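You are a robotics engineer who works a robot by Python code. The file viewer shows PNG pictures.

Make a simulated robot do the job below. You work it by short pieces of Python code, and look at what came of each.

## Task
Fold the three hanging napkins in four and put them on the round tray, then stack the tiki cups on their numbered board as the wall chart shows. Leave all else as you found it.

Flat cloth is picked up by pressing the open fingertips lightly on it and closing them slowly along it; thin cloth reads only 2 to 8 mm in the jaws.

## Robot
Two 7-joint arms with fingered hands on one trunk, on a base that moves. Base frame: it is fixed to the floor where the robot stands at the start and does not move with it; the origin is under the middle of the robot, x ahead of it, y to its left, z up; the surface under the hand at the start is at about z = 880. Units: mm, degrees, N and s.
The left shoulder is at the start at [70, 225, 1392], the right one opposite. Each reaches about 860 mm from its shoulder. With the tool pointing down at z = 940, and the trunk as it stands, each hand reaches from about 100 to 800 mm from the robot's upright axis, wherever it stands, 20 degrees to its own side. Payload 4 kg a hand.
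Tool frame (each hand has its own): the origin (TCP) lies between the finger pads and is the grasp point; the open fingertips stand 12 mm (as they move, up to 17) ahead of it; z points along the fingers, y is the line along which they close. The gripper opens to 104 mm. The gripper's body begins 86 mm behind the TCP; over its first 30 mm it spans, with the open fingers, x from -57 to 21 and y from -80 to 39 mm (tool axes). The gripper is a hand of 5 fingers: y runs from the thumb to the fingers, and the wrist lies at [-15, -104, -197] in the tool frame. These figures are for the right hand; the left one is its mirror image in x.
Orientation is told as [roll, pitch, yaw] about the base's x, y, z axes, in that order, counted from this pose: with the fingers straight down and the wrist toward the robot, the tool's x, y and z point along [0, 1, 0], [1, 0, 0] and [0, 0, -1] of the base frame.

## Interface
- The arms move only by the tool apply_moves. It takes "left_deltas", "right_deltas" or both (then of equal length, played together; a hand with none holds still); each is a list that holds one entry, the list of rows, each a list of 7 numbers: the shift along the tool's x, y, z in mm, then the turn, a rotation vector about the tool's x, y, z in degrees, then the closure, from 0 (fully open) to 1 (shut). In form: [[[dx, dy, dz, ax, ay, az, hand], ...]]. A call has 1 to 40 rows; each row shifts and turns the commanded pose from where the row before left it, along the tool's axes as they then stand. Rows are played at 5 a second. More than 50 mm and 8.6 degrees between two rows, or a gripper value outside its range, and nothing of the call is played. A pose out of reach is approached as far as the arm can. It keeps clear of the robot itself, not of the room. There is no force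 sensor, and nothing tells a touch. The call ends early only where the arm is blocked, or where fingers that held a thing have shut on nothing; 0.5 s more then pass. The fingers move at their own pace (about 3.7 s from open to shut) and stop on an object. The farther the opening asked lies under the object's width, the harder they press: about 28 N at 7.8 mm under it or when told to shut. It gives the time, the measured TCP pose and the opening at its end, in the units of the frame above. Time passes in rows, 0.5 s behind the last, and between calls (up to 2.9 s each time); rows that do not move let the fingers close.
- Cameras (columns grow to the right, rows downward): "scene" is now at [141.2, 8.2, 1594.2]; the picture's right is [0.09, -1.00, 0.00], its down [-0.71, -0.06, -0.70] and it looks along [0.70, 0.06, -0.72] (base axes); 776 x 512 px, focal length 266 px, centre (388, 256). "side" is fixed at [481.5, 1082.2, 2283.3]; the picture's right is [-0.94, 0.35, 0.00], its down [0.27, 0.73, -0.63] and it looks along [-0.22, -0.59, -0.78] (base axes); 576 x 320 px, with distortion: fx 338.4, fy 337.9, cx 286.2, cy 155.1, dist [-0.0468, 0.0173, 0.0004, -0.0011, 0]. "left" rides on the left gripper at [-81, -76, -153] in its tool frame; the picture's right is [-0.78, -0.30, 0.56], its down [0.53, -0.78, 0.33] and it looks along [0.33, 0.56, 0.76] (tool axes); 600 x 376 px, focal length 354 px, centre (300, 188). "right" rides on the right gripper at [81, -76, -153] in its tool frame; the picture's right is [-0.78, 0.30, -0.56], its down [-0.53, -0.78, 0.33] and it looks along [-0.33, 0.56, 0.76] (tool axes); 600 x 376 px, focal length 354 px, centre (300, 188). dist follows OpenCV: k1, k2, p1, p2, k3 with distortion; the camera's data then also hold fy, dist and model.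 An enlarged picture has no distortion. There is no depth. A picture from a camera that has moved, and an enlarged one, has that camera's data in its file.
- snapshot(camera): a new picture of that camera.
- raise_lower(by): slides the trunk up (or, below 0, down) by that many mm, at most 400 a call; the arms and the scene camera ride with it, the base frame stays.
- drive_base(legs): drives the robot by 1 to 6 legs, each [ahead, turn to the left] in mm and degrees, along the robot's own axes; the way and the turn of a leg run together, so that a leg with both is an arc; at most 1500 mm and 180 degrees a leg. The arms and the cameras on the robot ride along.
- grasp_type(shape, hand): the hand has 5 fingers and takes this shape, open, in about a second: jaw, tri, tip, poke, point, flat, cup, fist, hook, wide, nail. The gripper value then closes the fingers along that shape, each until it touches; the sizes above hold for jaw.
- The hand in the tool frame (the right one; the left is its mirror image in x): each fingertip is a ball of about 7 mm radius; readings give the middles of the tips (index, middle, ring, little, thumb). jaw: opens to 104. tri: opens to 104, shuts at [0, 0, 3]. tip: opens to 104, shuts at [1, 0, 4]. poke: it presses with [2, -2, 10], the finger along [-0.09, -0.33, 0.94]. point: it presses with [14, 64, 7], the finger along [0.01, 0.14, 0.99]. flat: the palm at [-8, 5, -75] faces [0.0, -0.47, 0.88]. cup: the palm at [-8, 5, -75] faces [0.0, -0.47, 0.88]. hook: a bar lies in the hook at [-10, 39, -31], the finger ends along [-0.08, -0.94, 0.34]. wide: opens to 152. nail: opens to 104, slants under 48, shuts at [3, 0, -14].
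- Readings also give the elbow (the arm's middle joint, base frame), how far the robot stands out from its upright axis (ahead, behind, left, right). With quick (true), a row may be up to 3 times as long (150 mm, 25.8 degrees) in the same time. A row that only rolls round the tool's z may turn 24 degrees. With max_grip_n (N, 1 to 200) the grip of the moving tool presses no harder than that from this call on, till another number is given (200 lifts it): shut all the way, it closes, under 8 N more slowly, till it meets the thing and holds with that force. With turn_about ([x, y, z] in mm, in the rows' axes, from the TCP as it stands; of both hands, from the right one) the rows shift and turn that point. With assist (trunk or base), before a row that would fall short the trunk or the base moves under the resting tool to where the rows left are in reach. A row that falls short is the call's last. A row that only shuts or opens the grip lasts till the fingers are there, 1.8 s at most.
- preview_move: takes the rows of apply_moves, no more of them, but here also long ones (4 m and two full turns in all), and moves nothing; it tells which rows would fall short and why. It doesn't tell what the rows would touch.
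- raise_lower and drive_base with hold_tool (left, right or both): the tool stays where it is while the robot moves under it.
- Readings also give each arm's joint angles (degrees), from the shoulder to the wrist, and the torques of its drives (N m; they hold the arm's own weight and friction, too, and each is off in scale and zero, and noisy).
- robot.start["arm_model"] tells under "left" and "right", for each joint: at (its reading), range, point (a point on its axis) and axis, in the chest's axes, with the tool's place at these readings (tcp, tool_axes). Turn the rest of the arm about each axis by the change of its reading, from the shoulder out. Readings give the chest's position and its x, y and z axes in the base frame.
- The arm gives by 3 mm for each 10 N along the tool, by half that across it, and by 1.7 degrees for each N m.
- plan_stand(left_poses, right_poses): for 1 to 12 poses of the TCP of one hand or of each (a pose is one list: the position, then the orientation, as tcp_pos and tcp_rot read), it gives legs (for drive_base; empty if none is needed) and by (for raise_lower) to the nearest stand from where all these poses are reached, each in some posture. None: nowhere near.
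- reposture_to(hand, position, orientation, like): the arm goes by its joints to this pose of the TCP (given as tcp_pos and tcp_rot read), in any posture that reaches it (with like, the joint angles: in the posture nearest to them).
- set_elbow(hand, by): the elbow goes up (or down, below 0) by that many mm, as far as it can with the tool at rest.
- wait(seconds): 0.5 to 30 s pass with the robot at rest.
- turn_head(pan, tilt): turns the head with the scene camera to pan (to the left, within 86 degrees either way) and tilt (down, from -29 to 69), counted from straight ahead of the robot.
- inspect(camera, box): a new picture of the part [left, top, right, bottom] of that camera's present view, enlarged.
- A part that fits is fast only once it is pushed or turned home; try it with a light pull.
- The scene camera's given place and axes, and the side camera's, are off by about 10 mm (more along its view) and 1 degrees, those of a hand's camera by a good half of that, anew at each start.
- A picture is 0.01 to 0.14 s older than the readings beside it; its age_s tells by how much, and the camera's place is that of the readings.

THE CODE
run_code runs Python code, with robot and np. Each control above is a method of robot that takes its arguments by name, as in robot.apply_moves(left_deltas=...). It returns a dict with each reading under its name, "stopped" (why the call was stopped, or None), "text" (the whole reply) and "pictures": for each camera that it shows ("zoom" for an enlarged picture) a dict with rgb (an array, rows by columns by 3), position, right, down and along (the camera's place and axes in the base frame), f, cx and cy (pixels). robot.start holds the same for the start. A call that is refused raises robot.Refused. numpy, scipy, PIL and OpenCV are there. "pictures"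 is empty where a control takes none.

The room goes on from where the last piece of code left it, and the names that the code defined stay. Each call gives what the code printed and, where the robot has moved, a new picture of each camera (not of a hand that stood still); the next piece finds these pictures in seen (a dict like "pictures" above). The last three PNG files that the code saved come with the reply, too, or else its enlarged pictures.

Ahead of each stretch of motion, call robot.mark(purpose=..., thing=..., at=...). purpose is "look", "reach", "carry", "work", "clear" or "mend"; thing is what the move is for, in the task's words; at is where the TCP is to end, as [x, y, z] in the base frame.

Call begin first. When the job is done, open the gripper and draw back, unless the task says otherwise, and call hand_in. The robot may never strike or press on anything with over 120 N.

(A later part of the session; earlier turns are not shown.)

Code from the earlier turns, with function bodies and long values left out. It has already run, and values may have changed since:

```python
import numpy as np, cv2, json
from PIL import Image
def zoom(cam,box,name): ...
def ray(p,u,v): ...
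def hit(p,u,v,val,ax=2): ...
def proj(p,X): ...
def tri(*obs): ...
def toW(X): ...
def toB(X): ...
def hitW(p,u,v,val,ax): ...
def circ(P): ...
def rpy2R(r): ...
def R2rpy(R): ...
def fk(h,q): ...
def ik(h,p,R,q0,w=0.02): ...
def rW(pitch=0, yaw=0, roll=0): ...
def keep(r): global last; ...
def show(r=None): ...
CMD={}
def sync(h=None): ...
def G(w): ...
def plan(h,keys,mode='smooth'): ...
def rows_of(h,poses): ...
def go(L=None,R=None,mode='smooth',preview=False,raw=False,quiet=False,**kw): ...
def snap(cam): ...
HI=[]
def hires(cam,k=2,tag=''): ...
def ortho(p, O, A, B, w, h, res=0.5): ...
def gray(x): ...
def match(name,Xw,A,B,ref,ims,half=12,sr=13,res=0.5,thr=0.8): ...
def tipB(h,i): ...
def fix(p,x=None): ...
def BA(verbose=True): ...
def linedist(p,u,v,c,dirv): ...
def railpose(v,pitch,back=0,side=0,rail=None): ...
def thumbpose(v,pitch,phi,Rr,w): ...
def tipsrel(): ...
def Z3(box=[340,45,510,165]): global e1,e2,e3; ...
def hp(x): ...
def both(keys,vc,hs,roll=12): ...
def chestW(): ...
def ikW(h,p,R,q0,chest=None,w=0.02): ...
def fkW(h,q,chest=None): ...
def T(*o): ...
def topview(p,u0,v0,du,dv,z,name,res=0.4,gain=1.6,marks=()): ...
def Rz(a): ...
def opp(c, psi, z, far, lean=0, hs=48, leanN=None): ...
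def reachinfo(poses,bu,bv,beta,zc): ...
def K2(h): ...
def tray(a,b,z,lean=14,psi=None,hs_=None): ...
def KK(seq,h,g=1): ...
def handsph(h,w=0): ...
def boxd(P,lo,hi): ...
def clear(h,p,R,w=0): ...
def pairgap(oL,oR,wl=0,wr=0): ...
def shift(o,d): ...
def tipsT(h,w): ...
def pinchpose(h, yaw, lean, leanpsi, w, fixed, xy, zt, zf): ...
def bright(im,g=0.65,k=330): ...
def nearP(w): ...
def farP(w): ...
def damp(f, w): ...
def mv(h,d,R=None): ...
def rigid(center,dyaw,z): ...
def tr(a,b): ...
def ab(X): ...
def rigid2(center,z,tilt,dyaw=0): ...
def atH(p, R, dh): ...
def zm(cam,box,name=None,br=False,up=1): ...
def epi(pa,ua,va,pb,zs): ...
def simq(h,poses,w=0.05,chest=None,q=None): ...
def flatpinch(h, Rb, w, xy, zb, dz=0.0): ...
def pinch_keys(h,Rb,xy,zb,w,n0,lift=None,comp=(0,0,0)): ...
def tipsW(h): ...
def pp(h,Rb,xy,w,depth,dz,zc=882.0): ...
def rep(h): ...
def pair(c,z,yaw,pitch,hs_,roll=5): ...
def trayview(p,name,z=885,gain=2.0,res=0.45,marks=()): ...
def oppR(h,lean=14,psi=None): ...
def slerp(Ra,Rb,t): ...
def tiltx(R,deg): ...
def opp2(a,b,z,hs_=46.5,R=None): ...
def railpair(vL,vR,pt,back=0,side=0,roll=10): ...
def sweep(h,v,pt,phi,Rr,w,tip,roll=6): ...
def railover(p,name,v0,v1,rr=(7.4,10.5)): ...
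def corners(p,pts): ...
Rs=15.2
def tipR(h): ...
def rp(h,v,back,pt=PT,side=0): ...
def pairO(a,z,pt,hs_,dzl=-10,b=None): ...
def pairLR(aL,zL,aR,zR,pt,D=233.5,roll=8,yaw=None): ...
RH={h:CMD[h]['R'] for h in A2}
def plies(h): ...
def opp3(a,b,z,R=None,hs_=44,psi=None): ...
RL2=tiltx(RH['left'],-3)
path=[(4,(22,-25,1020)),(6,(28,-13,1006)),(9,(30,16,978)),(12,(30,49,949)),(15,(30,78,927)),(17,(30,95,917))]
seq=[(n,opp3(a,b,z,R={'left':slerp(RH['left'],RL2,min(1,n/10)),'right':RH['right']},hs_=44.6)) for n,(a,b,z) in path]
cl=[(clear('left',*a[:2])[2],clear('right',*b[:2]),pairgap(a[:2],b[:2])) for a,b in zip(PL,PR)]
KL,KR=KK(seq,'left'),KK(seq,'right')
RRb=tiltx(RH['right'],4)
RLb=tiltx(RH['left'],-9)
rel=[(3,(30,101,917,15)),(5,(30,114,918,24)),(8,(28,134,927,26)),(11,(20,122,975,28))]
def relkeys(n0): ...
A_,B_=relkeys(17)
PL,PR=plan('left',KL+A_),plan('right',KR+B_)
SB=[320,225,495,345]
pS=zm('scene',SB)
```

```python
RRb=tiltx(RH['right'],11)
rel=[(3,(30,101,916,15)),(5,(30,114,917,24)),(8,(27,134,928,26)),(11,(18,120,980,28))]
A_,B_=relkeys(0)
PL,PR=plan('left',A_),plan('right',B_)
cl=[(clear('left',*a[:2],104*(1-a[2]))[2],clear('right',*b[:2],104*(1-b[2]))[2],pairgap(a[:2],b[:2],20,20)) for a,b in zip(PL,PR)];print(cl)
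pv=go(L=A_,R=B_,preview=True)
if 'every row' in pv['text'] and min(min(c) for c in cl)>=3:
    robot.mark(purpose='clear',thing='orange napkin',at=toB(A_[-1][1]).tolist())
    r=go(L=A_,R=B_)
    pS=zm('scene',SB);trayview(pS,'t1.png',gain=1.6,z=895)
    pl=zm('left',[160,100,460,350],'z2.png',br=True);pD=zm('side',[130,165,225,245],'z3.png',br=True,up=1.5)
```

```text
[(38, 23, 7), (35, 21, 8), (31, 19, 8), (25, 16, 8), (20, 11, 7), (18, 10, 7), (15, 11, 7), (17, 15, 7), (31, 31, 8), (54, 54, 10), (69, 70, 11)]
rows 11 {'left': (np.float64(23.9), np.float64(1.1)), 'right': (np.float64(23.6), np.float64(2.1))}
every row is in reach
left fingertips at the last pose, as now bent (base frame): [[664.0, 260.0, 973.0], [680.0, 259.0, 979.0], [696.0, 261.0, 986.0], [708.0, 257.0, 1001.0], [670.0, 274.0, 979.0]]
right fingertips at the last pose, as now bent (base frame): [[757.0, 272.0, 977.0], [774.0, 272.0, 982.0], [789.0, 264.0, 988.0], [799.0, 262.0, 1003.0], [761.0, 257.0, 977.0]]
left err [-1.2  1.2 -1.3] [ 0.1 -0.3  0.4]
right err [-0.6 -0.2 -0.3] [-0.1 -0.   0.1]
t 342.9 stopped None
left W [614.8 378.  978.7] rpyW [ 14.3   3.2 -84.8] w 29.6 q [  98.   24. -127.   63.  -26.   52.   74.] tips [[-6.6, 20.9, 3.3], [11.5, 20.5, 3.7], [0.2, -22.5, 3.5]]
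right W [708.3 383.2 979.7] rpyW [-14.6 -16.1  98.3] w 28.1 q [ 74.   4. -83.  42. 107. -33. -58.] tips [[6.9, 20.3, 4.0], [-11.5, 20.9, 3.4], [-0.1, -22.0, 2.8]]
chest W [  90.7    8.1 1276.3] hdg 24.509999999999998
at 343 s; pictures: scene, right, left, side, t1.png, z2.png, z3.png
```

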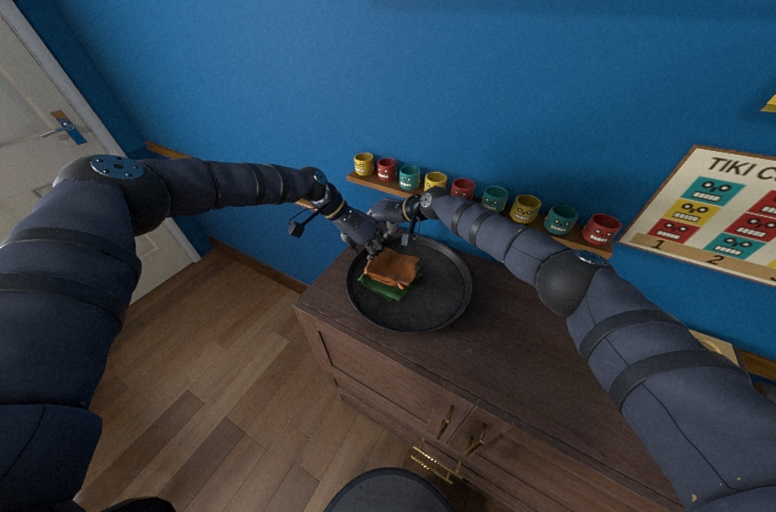

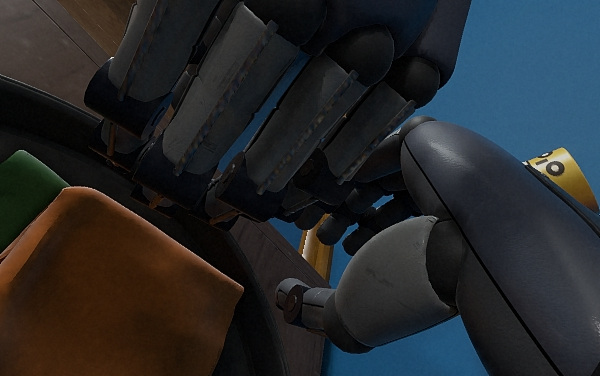

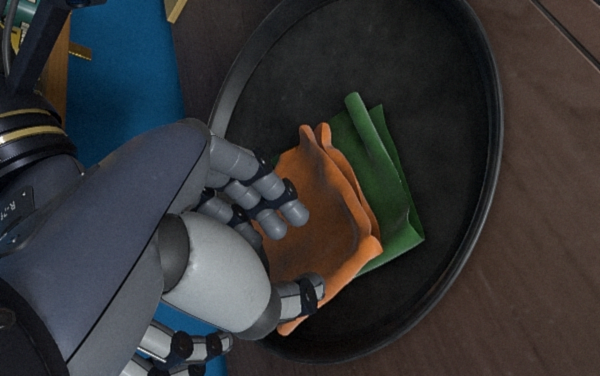

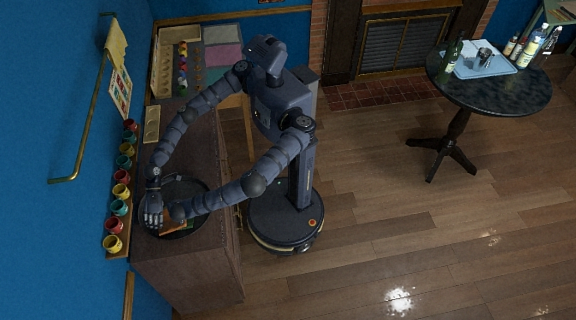

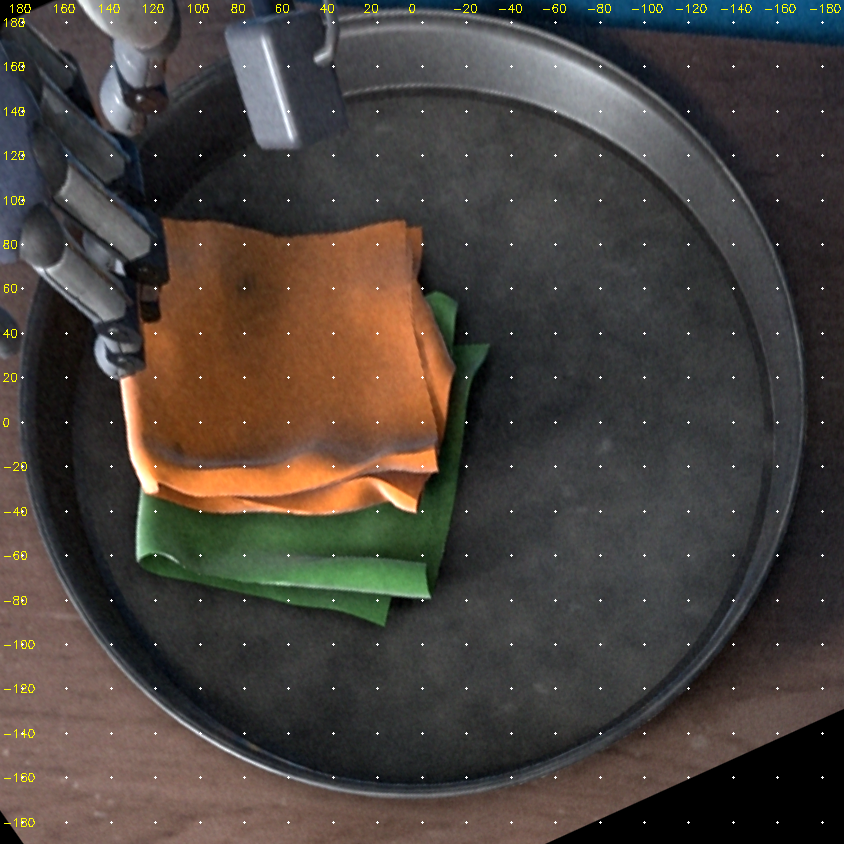

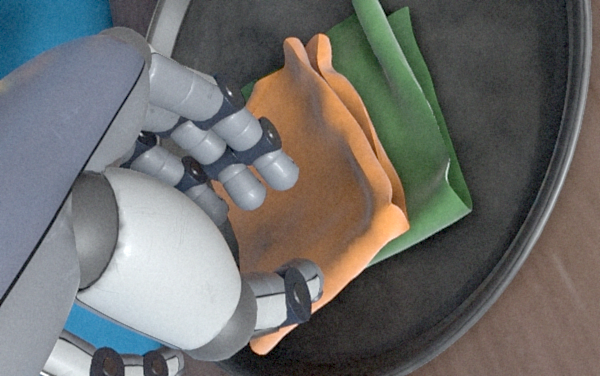

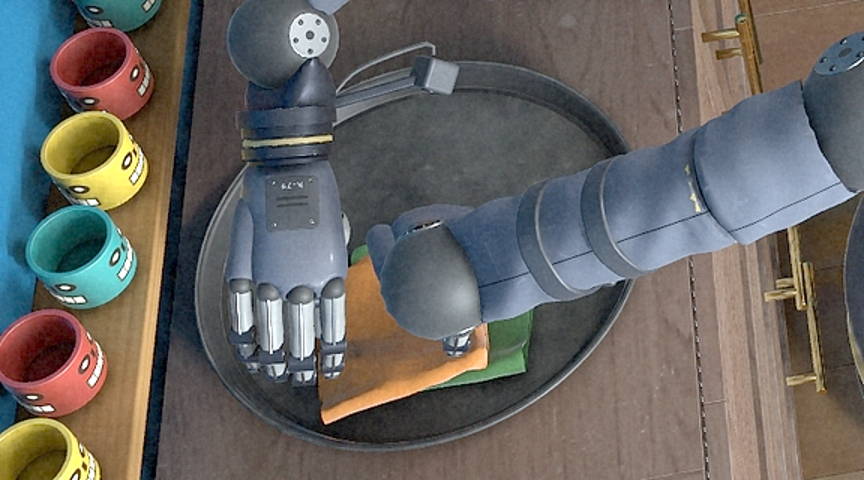

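```python
Y0=np.array([790,-130,1510.])
ims=[]
for p in HI:
    if p['cam']=='scene':
        print(p['tag'],toW(p['position']).round())
        ims.append(ortho(fix(p),Y0,[0,-1,0],[0,0,-1],330,210,0.5))
Image.fromarray(np.vstack([np.hstack(ims[:2]),np.hstack(ims[2:4])])).save('t1.png')
d1=zm('side',[85,5,145,85],'z2.png',up=1.8)
```

```text
s1 [ 242.   15. 1593.]
s2 [ 232.   16. 1594.]
s3 [ 232.   16. 1595.]
s4 [ 231.   16. 1594.]
s6 [ 213.   79. 1529.]
at 343 s; pictures: t1.png, z2.png
```

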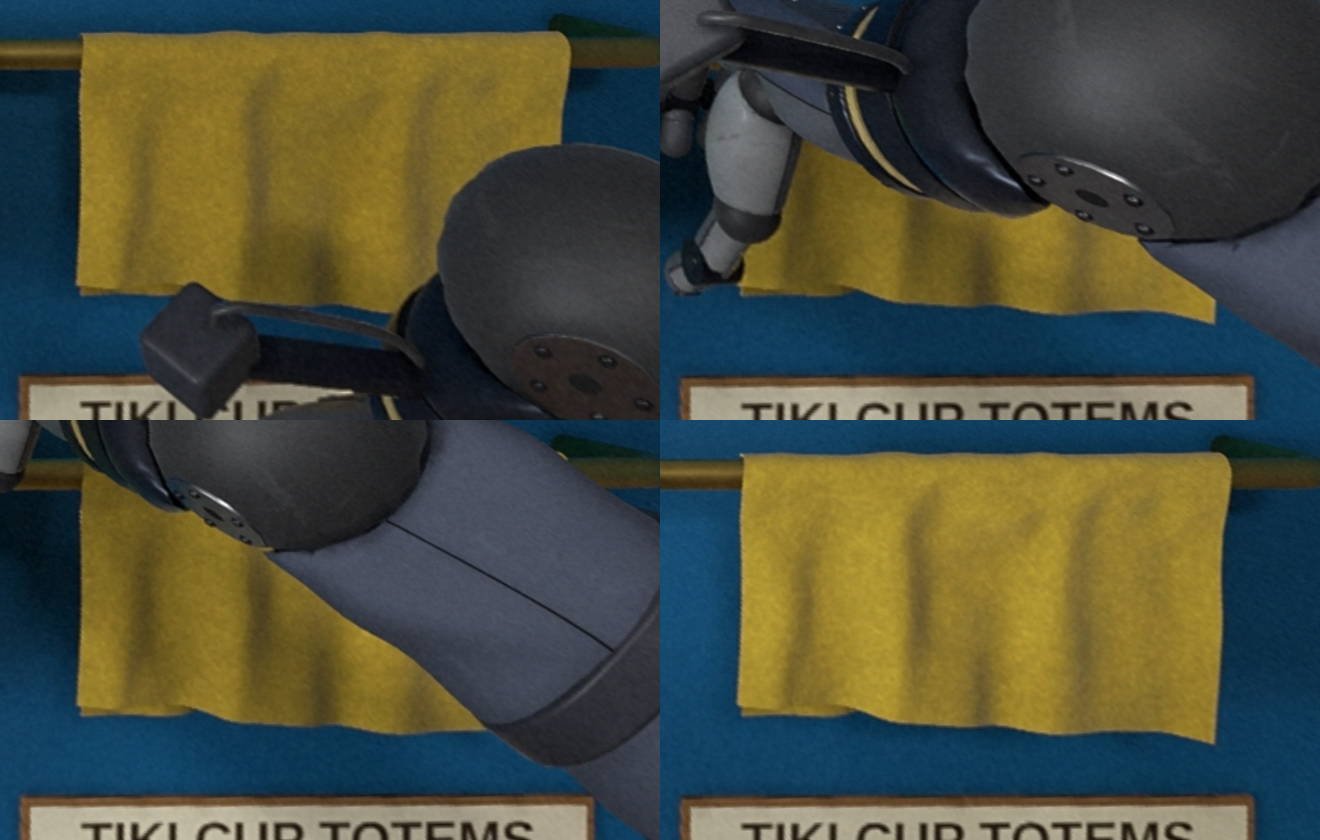

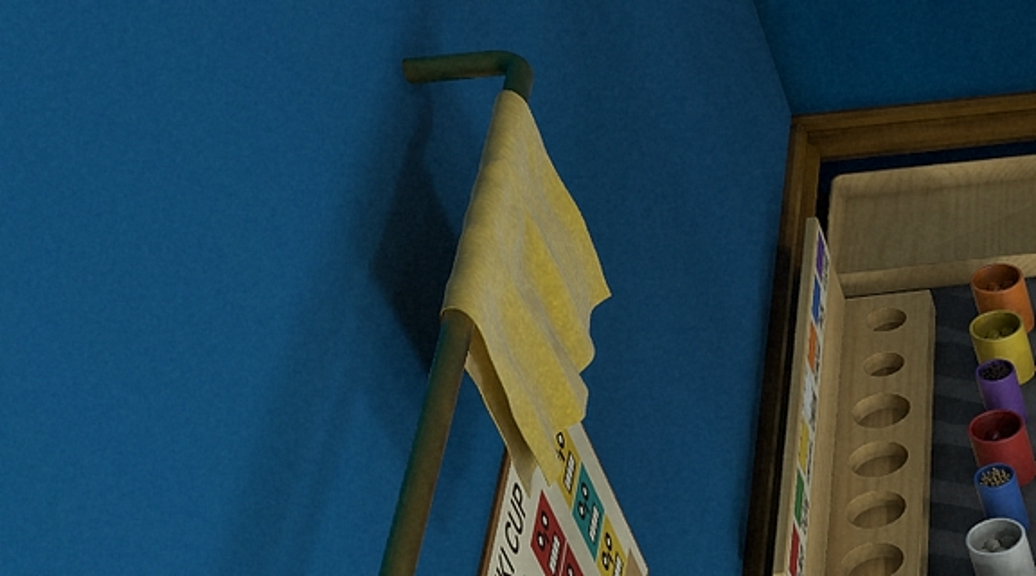

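```python
QO={'left':np.array([88,10,-48,85,-6,-93,53.]),'right':np.array([110,20,-86,49,94,-22,8.])}
vL,vR,PT=-198,-391,-52
for zc in (1276,1330):
  for beta in (-15,-20,-25):
        o={'left':(railpose(vL,PT),rW(PT,0,-7)),'right':(railpose(vR,PT),rW(PT,0,7))}
        ch=(np.array([90.7,7.8,zc]),Rz(beta))
        print(zc,beta,[ (lambda q,e:(q.round(0).astype(int).tolist(),round(e)))(*ikW(h,*o[h],QO[h],ch,w=0.005)) for h in o],pairgap(o['left'],o['right'])+50)
```

```text
1276 -15 [([97, -6, -49, 61, -4, -77, 54], 0), ([114, 35, -89, 59, 88, -25, 15], 0)] 37
1276 -20 [([95, 1, -48, 68, -5, -82, 53], 0), ([112, 26, -86, 51, 94, -24, 7], 0)] 37
1276 -25 [([94, 8, -47, 74, -5, -85, 51], 0), ([110, 16, -80, 41, 100, -26, -3], 0)] 37
1330 -15 [([90, -3, -51, 68, -7, -79, 58], 0), ([108, 39, -87, 67, 74, -21, 26], 0)] 37
1330 -20 [([88, 4, -50, 75, -7, -83, 56], 0), ([109, 31, -89, 60, 83, -18, 19], 0)] 37
1330 -25 [([87, 10, -49, 81, -8, -86, 55], 0), ([107, 21, -86, 52, 93, -18, 8], 0)] 37
at 343 s; pictures: none, as the robot has not moved
```

```python
sync();dH=42.5
fL=atH([640,vL,1270],rW(-42,0,-7),dH);fR=atH([640,vR,1270],rW(-42,0,7),dH)
KL=[(7,[590,370,1065],slerp(CMD['left']['R'],fL[1],0.3),G(30)),(15,[605,300,1175],slerp(CMD['left']['R'],fL[1],0.7),G(34)),(22,*fL,G(36))]
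KR=[(7,[688,250,1075],slerp(CMD['right']['R'],fR[1],0.35),G(30)),(15,[715,135,1190],slerp(CMD['right']['R'],fR[1],0.75),G(34)),(22,*fR,G(36))]
PL,PR=plan('left',KL),plan('right',KR)
cl=[(pairgap(a[:2],b[:2],30,30),clear('right',*b[:2],30)[0]) for a,b in zip(PL,PR)];print(cl)
print(simq('left',PL)[::3]);print(simq('right',PR)[::3])
pv=go(L=KL,R=KR,preview=True)
```

```text
[(11, 51), (17, 52), (18, 53), (19, 55), (36, 58), (59, 60), (78, 60), (90, 58), (99, 57), (108, 54), (116, 54), (124, 57), (130, 62), (127, 67), (109, 74), (90, 81), (69, 90), (47, 94), (26, 98), (8, 104), (-5, 109), (-13, 112)]
[[  99.   27. -127.   67.  -26.   48.   76.    0.]
 [ 106.   35. -130.   83.  -25.   31.   87.    0.]
 [ 116.   40. -136.   98.  -21.   11.   98.    0.]
 [ 125.   37. -143.  110.  -11.  -12.  106.    0.]
 [ 130.   30. -142.  119.    5.  -38.  111.    0.]
 [ 132.   20. -135.  121.   22.  -59.  118.    0.]
 [ 133.    9. -125.  115.   41.  -78.  124.    0.]
 [ 133.    1. -119.  105.   52.  -87.  127.    0.]]
[[ 75.   8. -85.  50. 105. -30. -51.   0.]
 [ 81.  25. -94.  76.  87. -20. -18.   0.]
 [ 77.  38. -85.  94.  61. -24.  10.   0.]
 [ 74.  47. -77. 104.  53. -28.  22.   0.]
 [ 73.  55. -71. 110.  49. -31.  31.   0.]
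 [ 74.  59. -67. 112.  49. -33.  37.   0.]
 [ 76.  61. -64. 111.  50. -35.  41.   0.]
 [ 78.  62. -62. 109.  51. -36.  43.   0.]]
rows 22 {'left': (np.float64(21.7), np.float64(6.6)), 'right': (np.float64(27.5), np.float64(3.2))}
every row is in reach
left fingertips at the last pose, as now bent (base frame): [[683.0, 123.0, 1282.0], [675.0, 138.0, 1281.0], [664.0, 151.0, 1282.0], [652.0, 162.0, 1291.0], [652.0, 110.0, 1254.0]]
right fingertips at the last pose, as now bent (base frame): [[781.0, -29.0, 1281.0], [792.0, -43.0, 1279.0], [801.0, -58.0, 1281.0], [805.0, -75.0, 1289.0], [758.0, -52.0, 1252.0]]
at 343 s; pictures: scene, side
```

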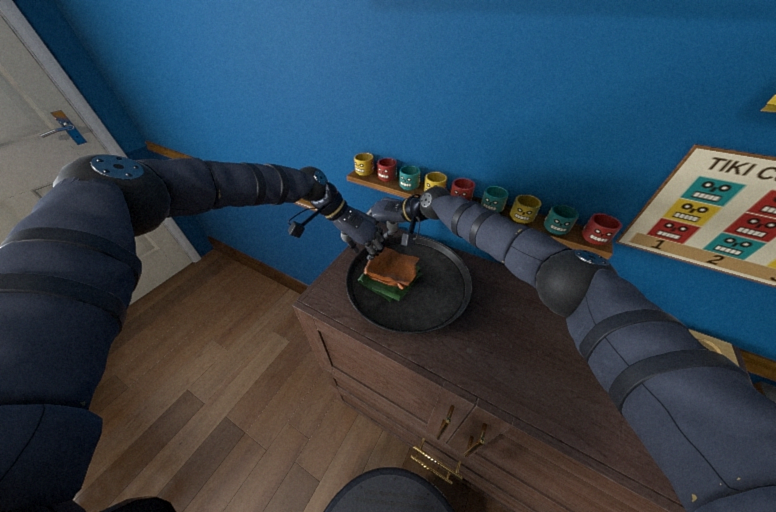

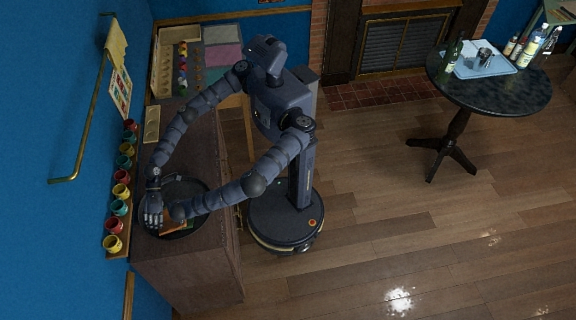

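```python
robot.mark(purpose='reach',thing='yellow napkin',at=toB(railpose(vL,PT,20)).tolist())
r=go(L=KL,R=KR,quiet=True);show()
print('elbows',toW(r['left_elbow']) if 'left_elbow' in r else [k for k in r if 'elbow' in k])
r=keep(robot.drive_base(legs=[[0,-43.2]]));sync();show()
```

```text
t 347.8 stopped None
left W [ 635.3  227.1 1270.4] rpyW [ -7.2 -41.7  42.7] w 34.6 q [ 124.    5. -111.  105.   45.  -94.  120.] tips [[-6.3, 24.7, 3.7], [10.7, 25.3, 4.0], [-0.6, -26.1, 3.4]]
right W [ 766.8   84.9 1269.5] rpyW [  7.2 -41.8  42.4] w 35.9 q [ 83.  63. -69. 108.  52. -34.  45.] tips [[5.9, 25.4, 4.3], [-11.4, 24.8, 4.7], [-0.6, -26.5, 3.8]]
chest W [  90.7    8.1 1275.9] hdg 24.509999999999998
elbows [ 309.3  365.7 1456. ]
t 350.3 stopped None
left W [ 637.9 -204.5 1270.5] rpyW [ -7.1 -41.7  -0.7] w 34.6 q [ 124.    5. -111.  105.   45.  -95.  120.] tips [[-6.3, 24.7, 3.7], [10.7, 25.3, 4.0], [-0.6, -26.1, 3.4]]
right W [ 636.5 -398.8 1268.9] rpyW [  7.2 -41.7  -0.7] w 35.9 q [ 83.  63. -69. 108.  52. -34.  45.] tips [[5.9, 25.4, 4.3], [-11.4, 24.8, 4.7], [-0.6, -26.5, 3.8]]
chest W [  91.2    8.1 1275.9] hdg -18.71
at 350 s; pictures: scene, right, left, side
```

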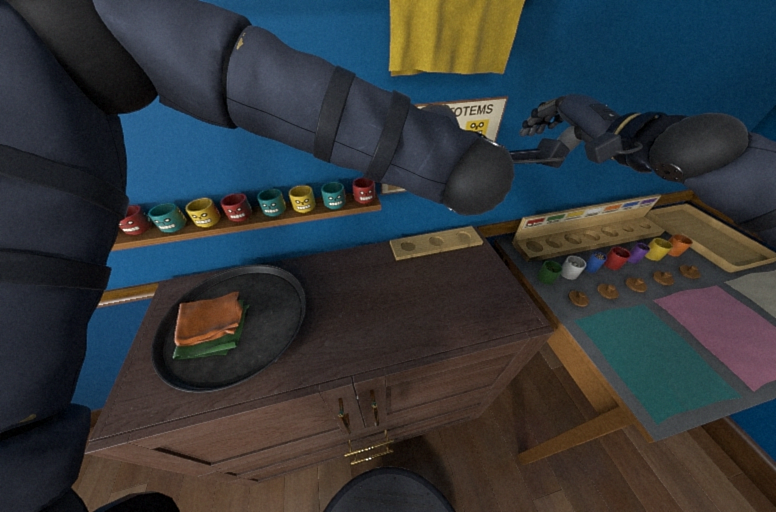

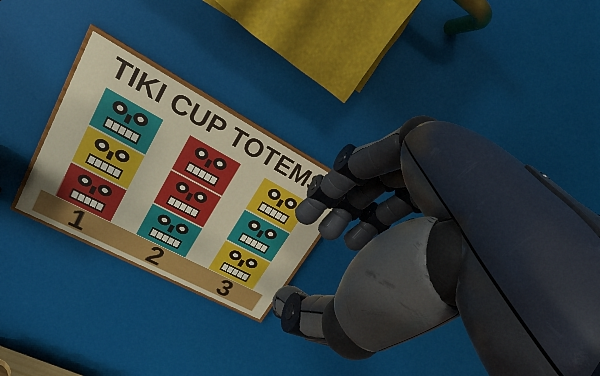

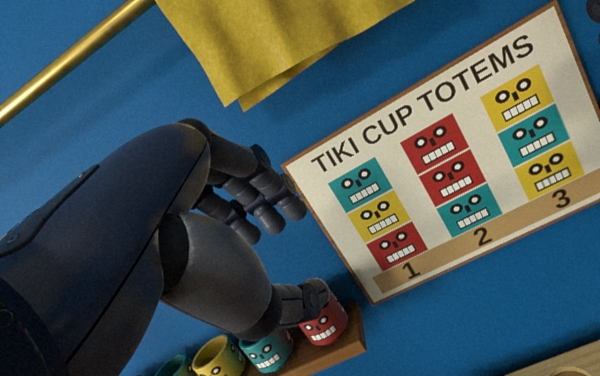

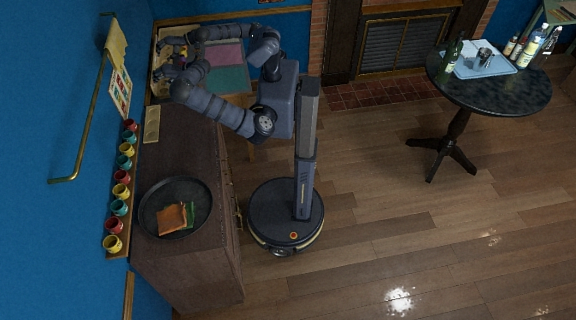

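```python
s1=zm('scene',[375,0,535,100],'z1.png');l1=zm('left',[170,30,320,130],'z2.png');r1=zm('right',[290,0,450,115],'z3.png',br=True)
pS=zm('scene',[140,250,320,400]);Image.fromarray(trayview(pS,None,gain=1.8,z=890)).save('tt.png')
Image.open('z1.png').save('a1.png');Image.open('z2.png').save('a2.png');Image.open('z3.png').save('a3.png')
```

```text
at 350 s; pictures: a1.png, a2.png, a3.png
```

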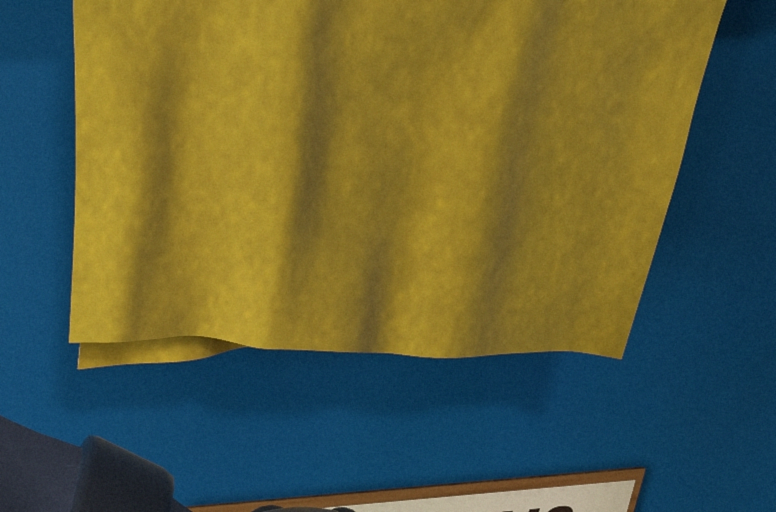

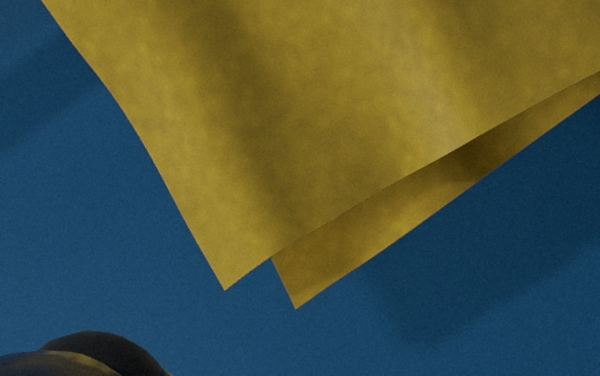

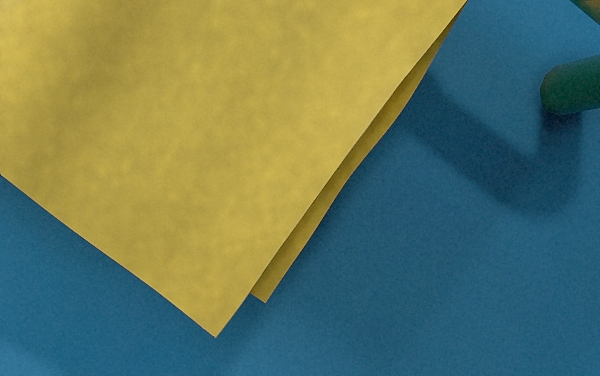

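```python
print('FL',T((s1,69,342),(l1,224,290)),'BL',T((s1,78,369),(l1,296,309)),'FR',T((s1,622,359),(r1,216,337)),'BR',hitW(fix(r1),265,303,810,0),hitW(fix(r1),265,303,804,0))
keep(robot.wait(seconds=0.5));sync()
w=36
def rp(h,v,back,pt=None,side=0,roll=7): 
    pt=PT if pt is None else pt
    return railpose(v,pt,back,side),rW(pt,0,-roll if h=='left' else roll)
KL=[(7,[695,vL,1440],rW(-50,0,-7),G(w)),(12,*sweep('left',vL,PT,78,45,w,'thumb',7),G(w)),(15,*sweep('left',vL,PT,78,22,w,'thumb',7),G(w))]
KR=[(7,[695,vR,1440],rW(-50,0,7),G(w)),(12,*rp('right',vR,48),G(w)),(15,*rp('right',vR,24),G(w))]
PL,PR=plan('left',KL),plan('right',KR)
print([pairgap(a[:2],b[:2],30,30)+50 for a,b in zip(PL,PR)])
print(simq('left',PL)[::3]);print(simq('right',PR)[::3])
pv=go(L=KL,R=KR,preview=True)
```

```text
FL (array([ 793.7, -169.4, 1365.7]), [0.3, 0.3]) BL (array([ 811.7, -177.6, 1352.9]), [0.3, 0.3]) FR (array([ 788. , -405.2, 1349.2]), [0.2, 0.2]) BR [ 810.  -416.8 1365.6] [ 804.  -415.3 1365.1]
[39, 38, 38, 37, 37, 37, 37, 37, 37, 38, 39, 39, 40, 40, 41]
[[ 125.    6. -110.  104.   45.  -94.  118.    0.]
 [ 131.    8. -108.   99.   46.  -90.  110.    0.]
 [ 134.    9. -107.   89.   46.  -84.  100.    0.]
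 [ 135.    7. -107.   74.   47.  -75.   89.    0.]
 [ 132.    5. -107.   63.   47.  -69.   84.    0.]]
[[ 85.  62. -68. 107.  53. -34.  44.   0.]
 [ 92.  56. -67.  99.  59. -37.  38.   0.]
 [ 99.  48. -66.  88.  65. -38.  31.   0.]
 [105.  37. -66.  71.  71. -38.  20.   0.]
 [106.  30. -65.  59.  75. -37.  12.   0.]]
rows 15 {'left': (np.float64(29.9), np.float64(1.5)), 'right': (np.float64(30.4), np.float64(1.5))}
every row is in reach
left fingertips at the last pose, as now bent (base frame): [[767.0, -338.0, 1531.0], [772.0, -322.0, 1530.0], [774.0, -305.0, 1530.0], [769.0, -288.0, 1539.0], [737.0, -327.0, 1491.0]]
right fingertips at the last pose, as now bent (base frame): [[724.0, -513.0, 1513.0], [723.0, -530.0, 1512.0], [718.0, -547.0, 1513.0], [709.0, -562.0, 1521.0], [692.0, -514.0, 1473.0]]
at 351 s; pictures: scene, side
```

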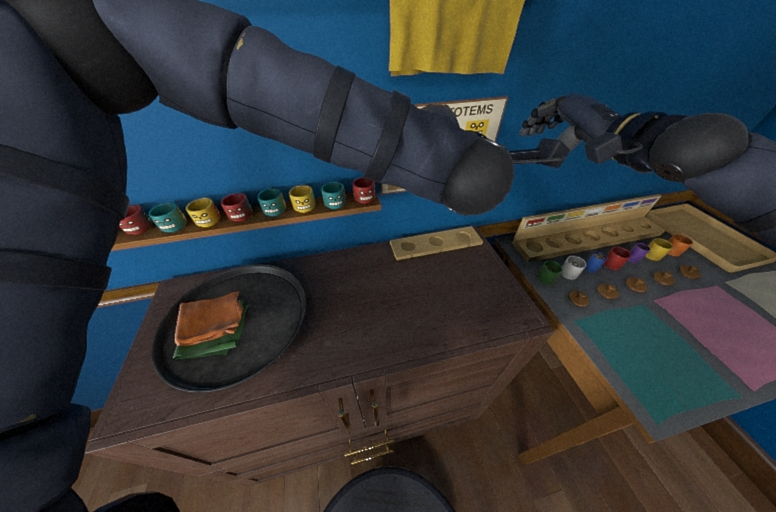

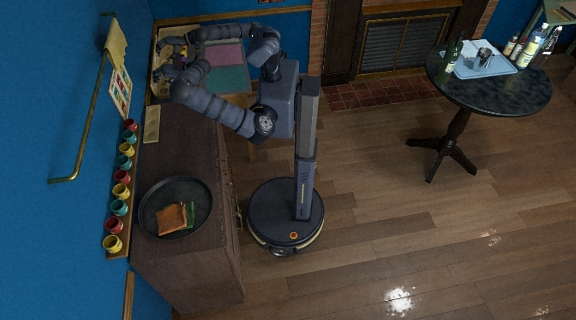

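```python
PT=-43
KL=[(7,[700,vL,1445],rW(-43,0,-7),G(w)),(12,*sweep('left',vL,PT,76,45,w,'thumb',7),G(w)),(15,*sweep('left',vL,PT,76,22,w,'thumb',7),G(w))]
KR=[(7,[700,vR,1445],rW(-43,0,7),G(w)),(12,*rp('right',vR,48),G(w)),(15,*rp('right',vR,24),G(w))]
pv=go(L=KL,R=KR,preview=True)
if 'every row' in pv['text']:
    robot.mark(purpose='reach',thing='yellow napkin',at=toB(KL[-1][1]).tolist())
    r=go(L=KL,R=KR,max_grip_n=10);print(tipR('left'),tipR('right'))
    l2=zm('left',[200,180,460,376]);r2=zm('right',[200,180,500,376])
    railover(l2,'z2.png',-290,-100);railover(r2,'z3.png',-480,-300)
    s2=zm('scene',[375,0,535,100],'z1.png')
```

```text
rows 15 {'left': (np.float64(31.0), np.float64(0.3)), 'right': (np.float64(31.6), np.float64(0.3))}
every row is in reach
left fingertips at the last pose, as now bent (base frame): [[774.0, -339.0, 1528.0], [778.0, -322.0, 1526.0], [781.0, -305.0, 1527.0], [777.0, -289.0, 1536.0], [738.0, -327.0, 1493.0]]
right fingertips at the last pose, as now bent (base frame): [[729.0, -514.0, 1513.0], [727.0, -530.0, 1512.0], [723.0, -547.0, 1513.0], [715.0, -563.0, 1522.0], [691.0, -513.0, 1479.0]]
left err [-0.3 -0.5 -0.1] [-0.1  0.1 -0. ]
right err [-0.4 -0.3 -0. ] [-0.1 -0.   0. ]
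t 354.4 stopped None
left W [ 799.3 -198.5 1512.7] rpyW [ -7.2 -42.9   0.1] w 34.6 q [ 129.    2. -101.   51.   55.  -68.   72.] tips [[-6.3, 24.7, 3.7], [10.7, 25.3, 4.0], [-0.6, -26.1, 3.4]]
right W [ 784.1 -391.3 1498.3] rpyW [  6.9 -43.    0.1] w 35.9 q [109.  23. -63.  45.  80. -47.   3.] tips [[5.9, 25.4, 4.3], [-11.4, 24.8, 4.7], [-0.6, -26.5, 3.8]]
chest W [  90.6    7.7 1276.3] hdg -18.67
(array([50.2, 49.6, 49.3, 21.9]), array([112., 114., 113.,  32.])) (array([32.5, 30.5, 32.1, 33.7]), array([ 97., 100.,  96.,  -6.]))
at 354 s; pictures: scene, right, left, side, z2.png, z3.png, z1.png
```

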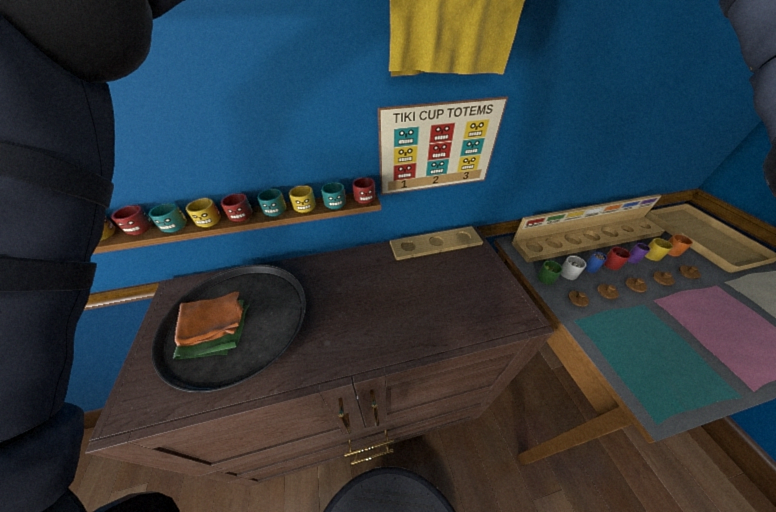

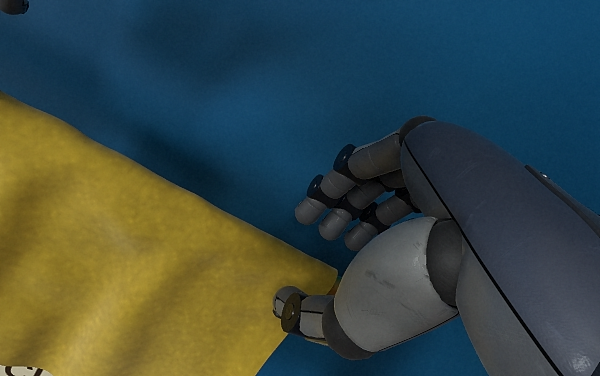

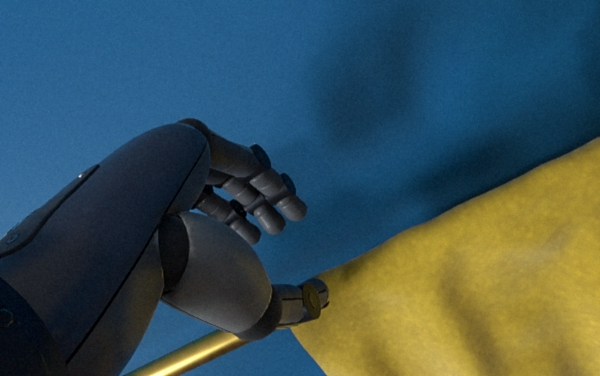

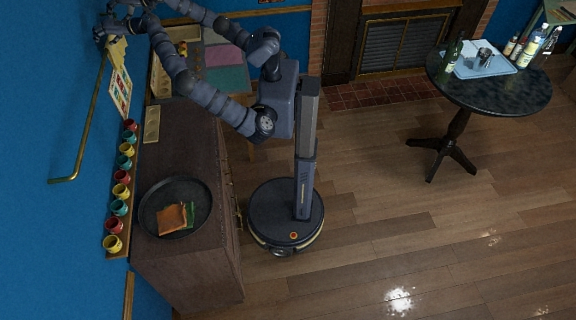

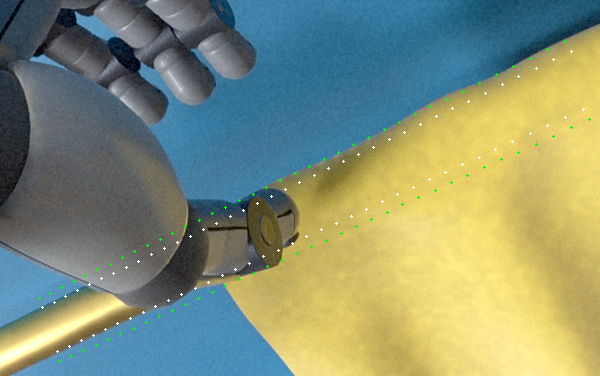

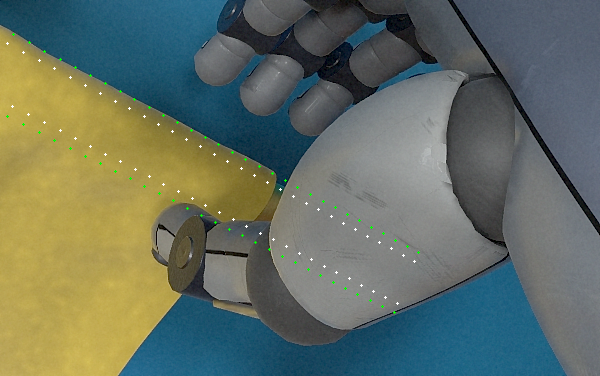

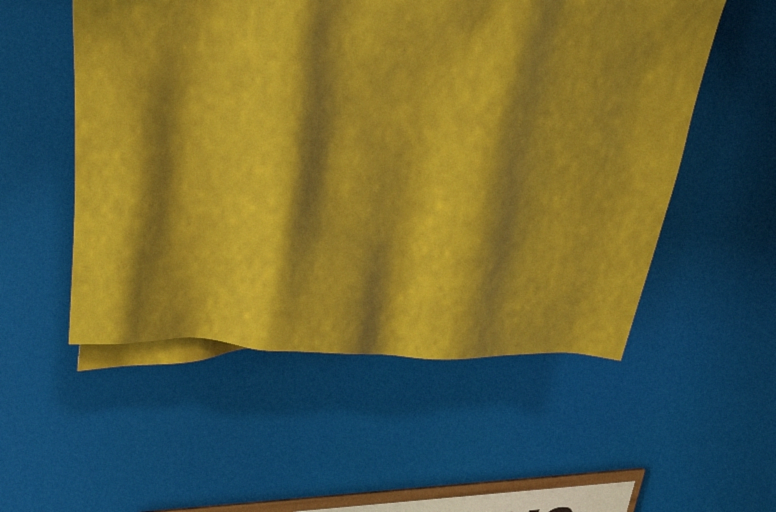

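```python
KL=[(2,*sweep('left',vL,PT,76,Rs,w,'thumb',7),G(w))]+[(3+i,*sweep('left',vL,PT,ph,Rs,w,'thumb',7),G(w)) for i,ph in enumerate([70,57,44,31])]
robot.mark(purpose='work',thing='yellow napkin',at=toB(KL[-1][1]).tolist())
r=go(L=KL,mode='lin',quiet=True);print(tipR('left'))
s2=zm('scene',[375,0,535,100],'z1.png')
```

```text
(array([38.3, 38.5, 37.8, 15. ]), array([126., 129., 128., -15.]))
at 356 s; pictures: scene, left, side, z1.png
```

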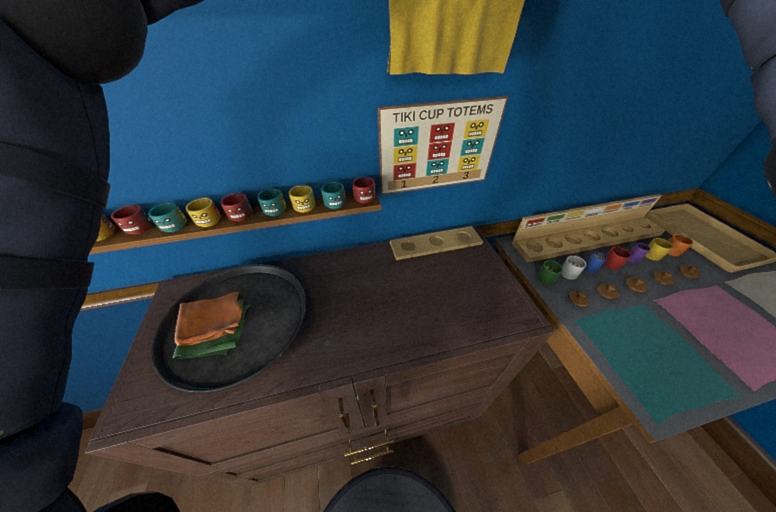

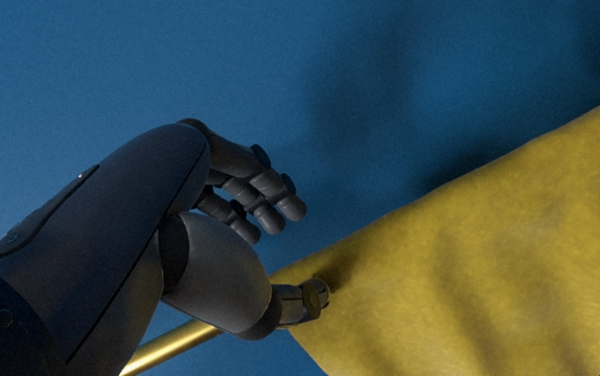

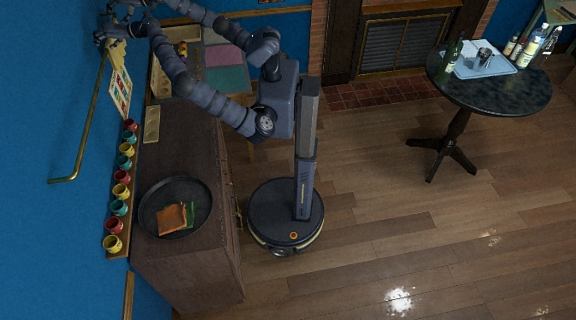

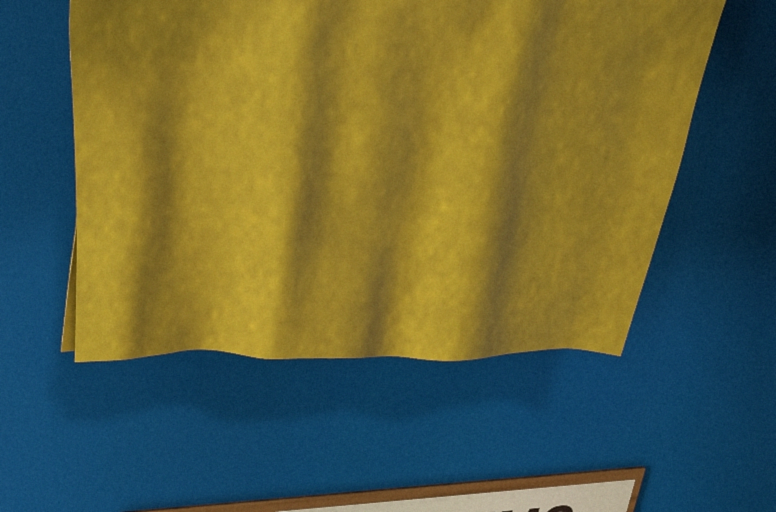

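```python
f=fix(s2);print(hitW(f,75,362,793.7,0),hitW(f,61,352,811.7,0),hitW(f,621,356,788,0))
```

```text
[ 793.7 -172.1 1359.2] [ 811.7 -171.  1359.1] [ 788.  -404.5 1349.9]
at 356 s; pictures: none, as the robot has not moved
```

```python
KL=[(1+i,*sweep('left',vL,PT,ph,14.6,w,'thumb',7),G(w)) for i,ph in enumerate([24,15,7])]
robot.mark(purpose='work',thing='yellow napkin',at=toB(KL[-1][1]).tolist())
r=go(L=KL,mode='lin',quiet=True);print(tipR('left'))
s2=zm('scene',[375,0,535,100],'z1.png')
```

```text
(array([36.4, 36.9, 36.2, 15.3]), array([134., 138., 137., -36.]))
at 358 s; pictures: scene, left, side, z1.png
```

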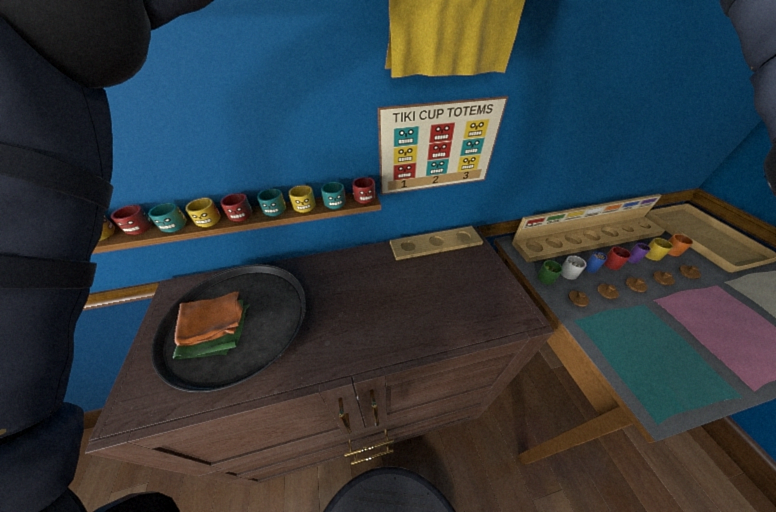

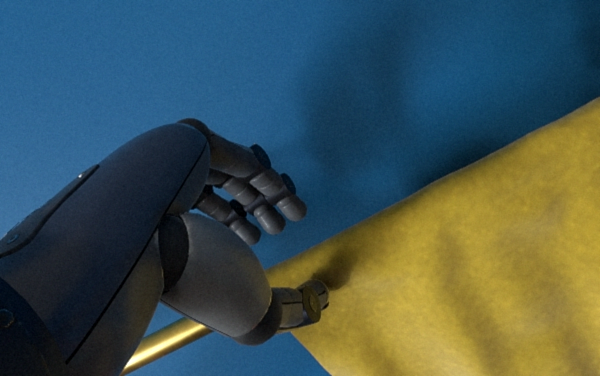

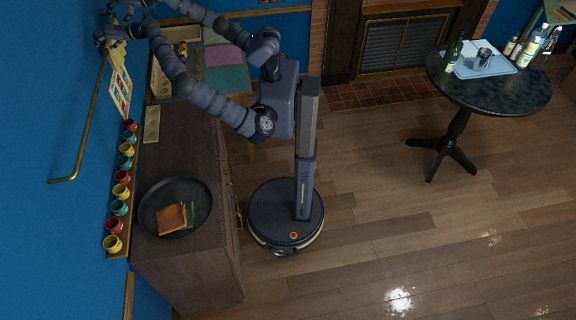

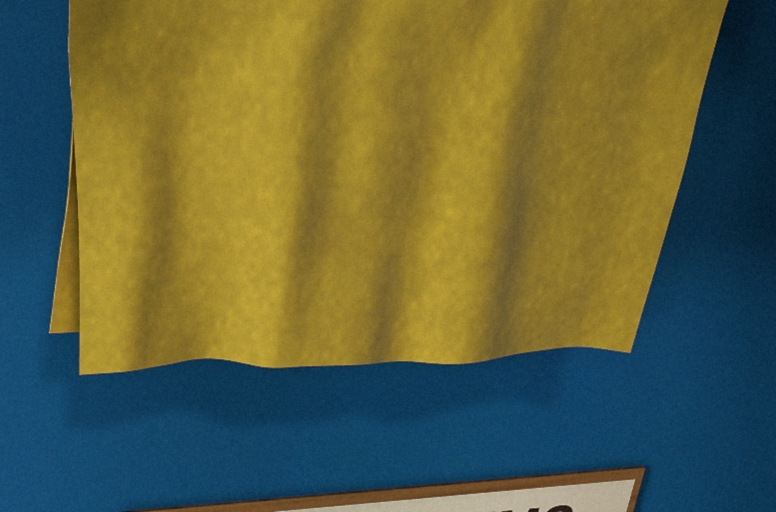

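```python
KL=[(3,*sweep('left',vL,PT,6,15.8,27,'thumb',7),G(27)),(5,*rp('left',vL,3.5),G(15)),(7,*rp('left',vL,3.2),1),(9,*rp('left',vL,3.2),1),(18,*rp('left',vL,20),1),(21,*rp('left',vL,40),1)]
KR=[(3,*rp('right',vR,3.5),G(31)),(6,*rp('right',vR,2.5),G(15)),(8,*rp('right',vR,2.5),1),(9,*rp('right',vR,2.5),1),(18,*rp('right',vR,20),1),(21,*rp('right',vR,40),1)]
robot.mark(purpose='reach',thing='yellow napkin',at=toB(KL[3][1]).tolist())
r=go(L=KL,R=KR,mode='lin',max_grip_n=10);print(plies('left'),plies('right'))
l2=zm('left',[200,150,400,330],'z2.png');r2=zm('right',[200,150,400,330],'z3.png')
```

```text
left err [-1.2 -0.1  0.2] [-0.1  0.1 -0. ]
right err [-0.3 -0.3 -0.2] [-0.1 -0.   0. ]
t 362.9 stopped None
left W [ 772.4 -198.1 1510.2] rpyW [ -7.2 -42.9   0.1] w 4.9 q [ 131.    4. -102.   59.   55.  -72.   76.] tips [[-6.8, 9.0, 4.1], [10.6, 8.0, 3.9], [-1.1, -3.6, 1.6]]
right W [ 773.3 -391.3 1509.8] rpyW [  6.9 -43.    0.1] w 10.9 q [111.  24. -64.  47.  81. -48.   4.] tips [[6.1, 10.4, 2.8], [-10.2, 10.5, 3.3], [1.5, -4.4, 0.6]]
chest W [  90.8    7.6 1276.3] hdg -18.67
(np.float64(14.1), np.float64(16.6)) (np.float64(15.7), np.float64(19.1))
at 363 s; pictures: scene, right, left, side, z2.png, z3.png
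```

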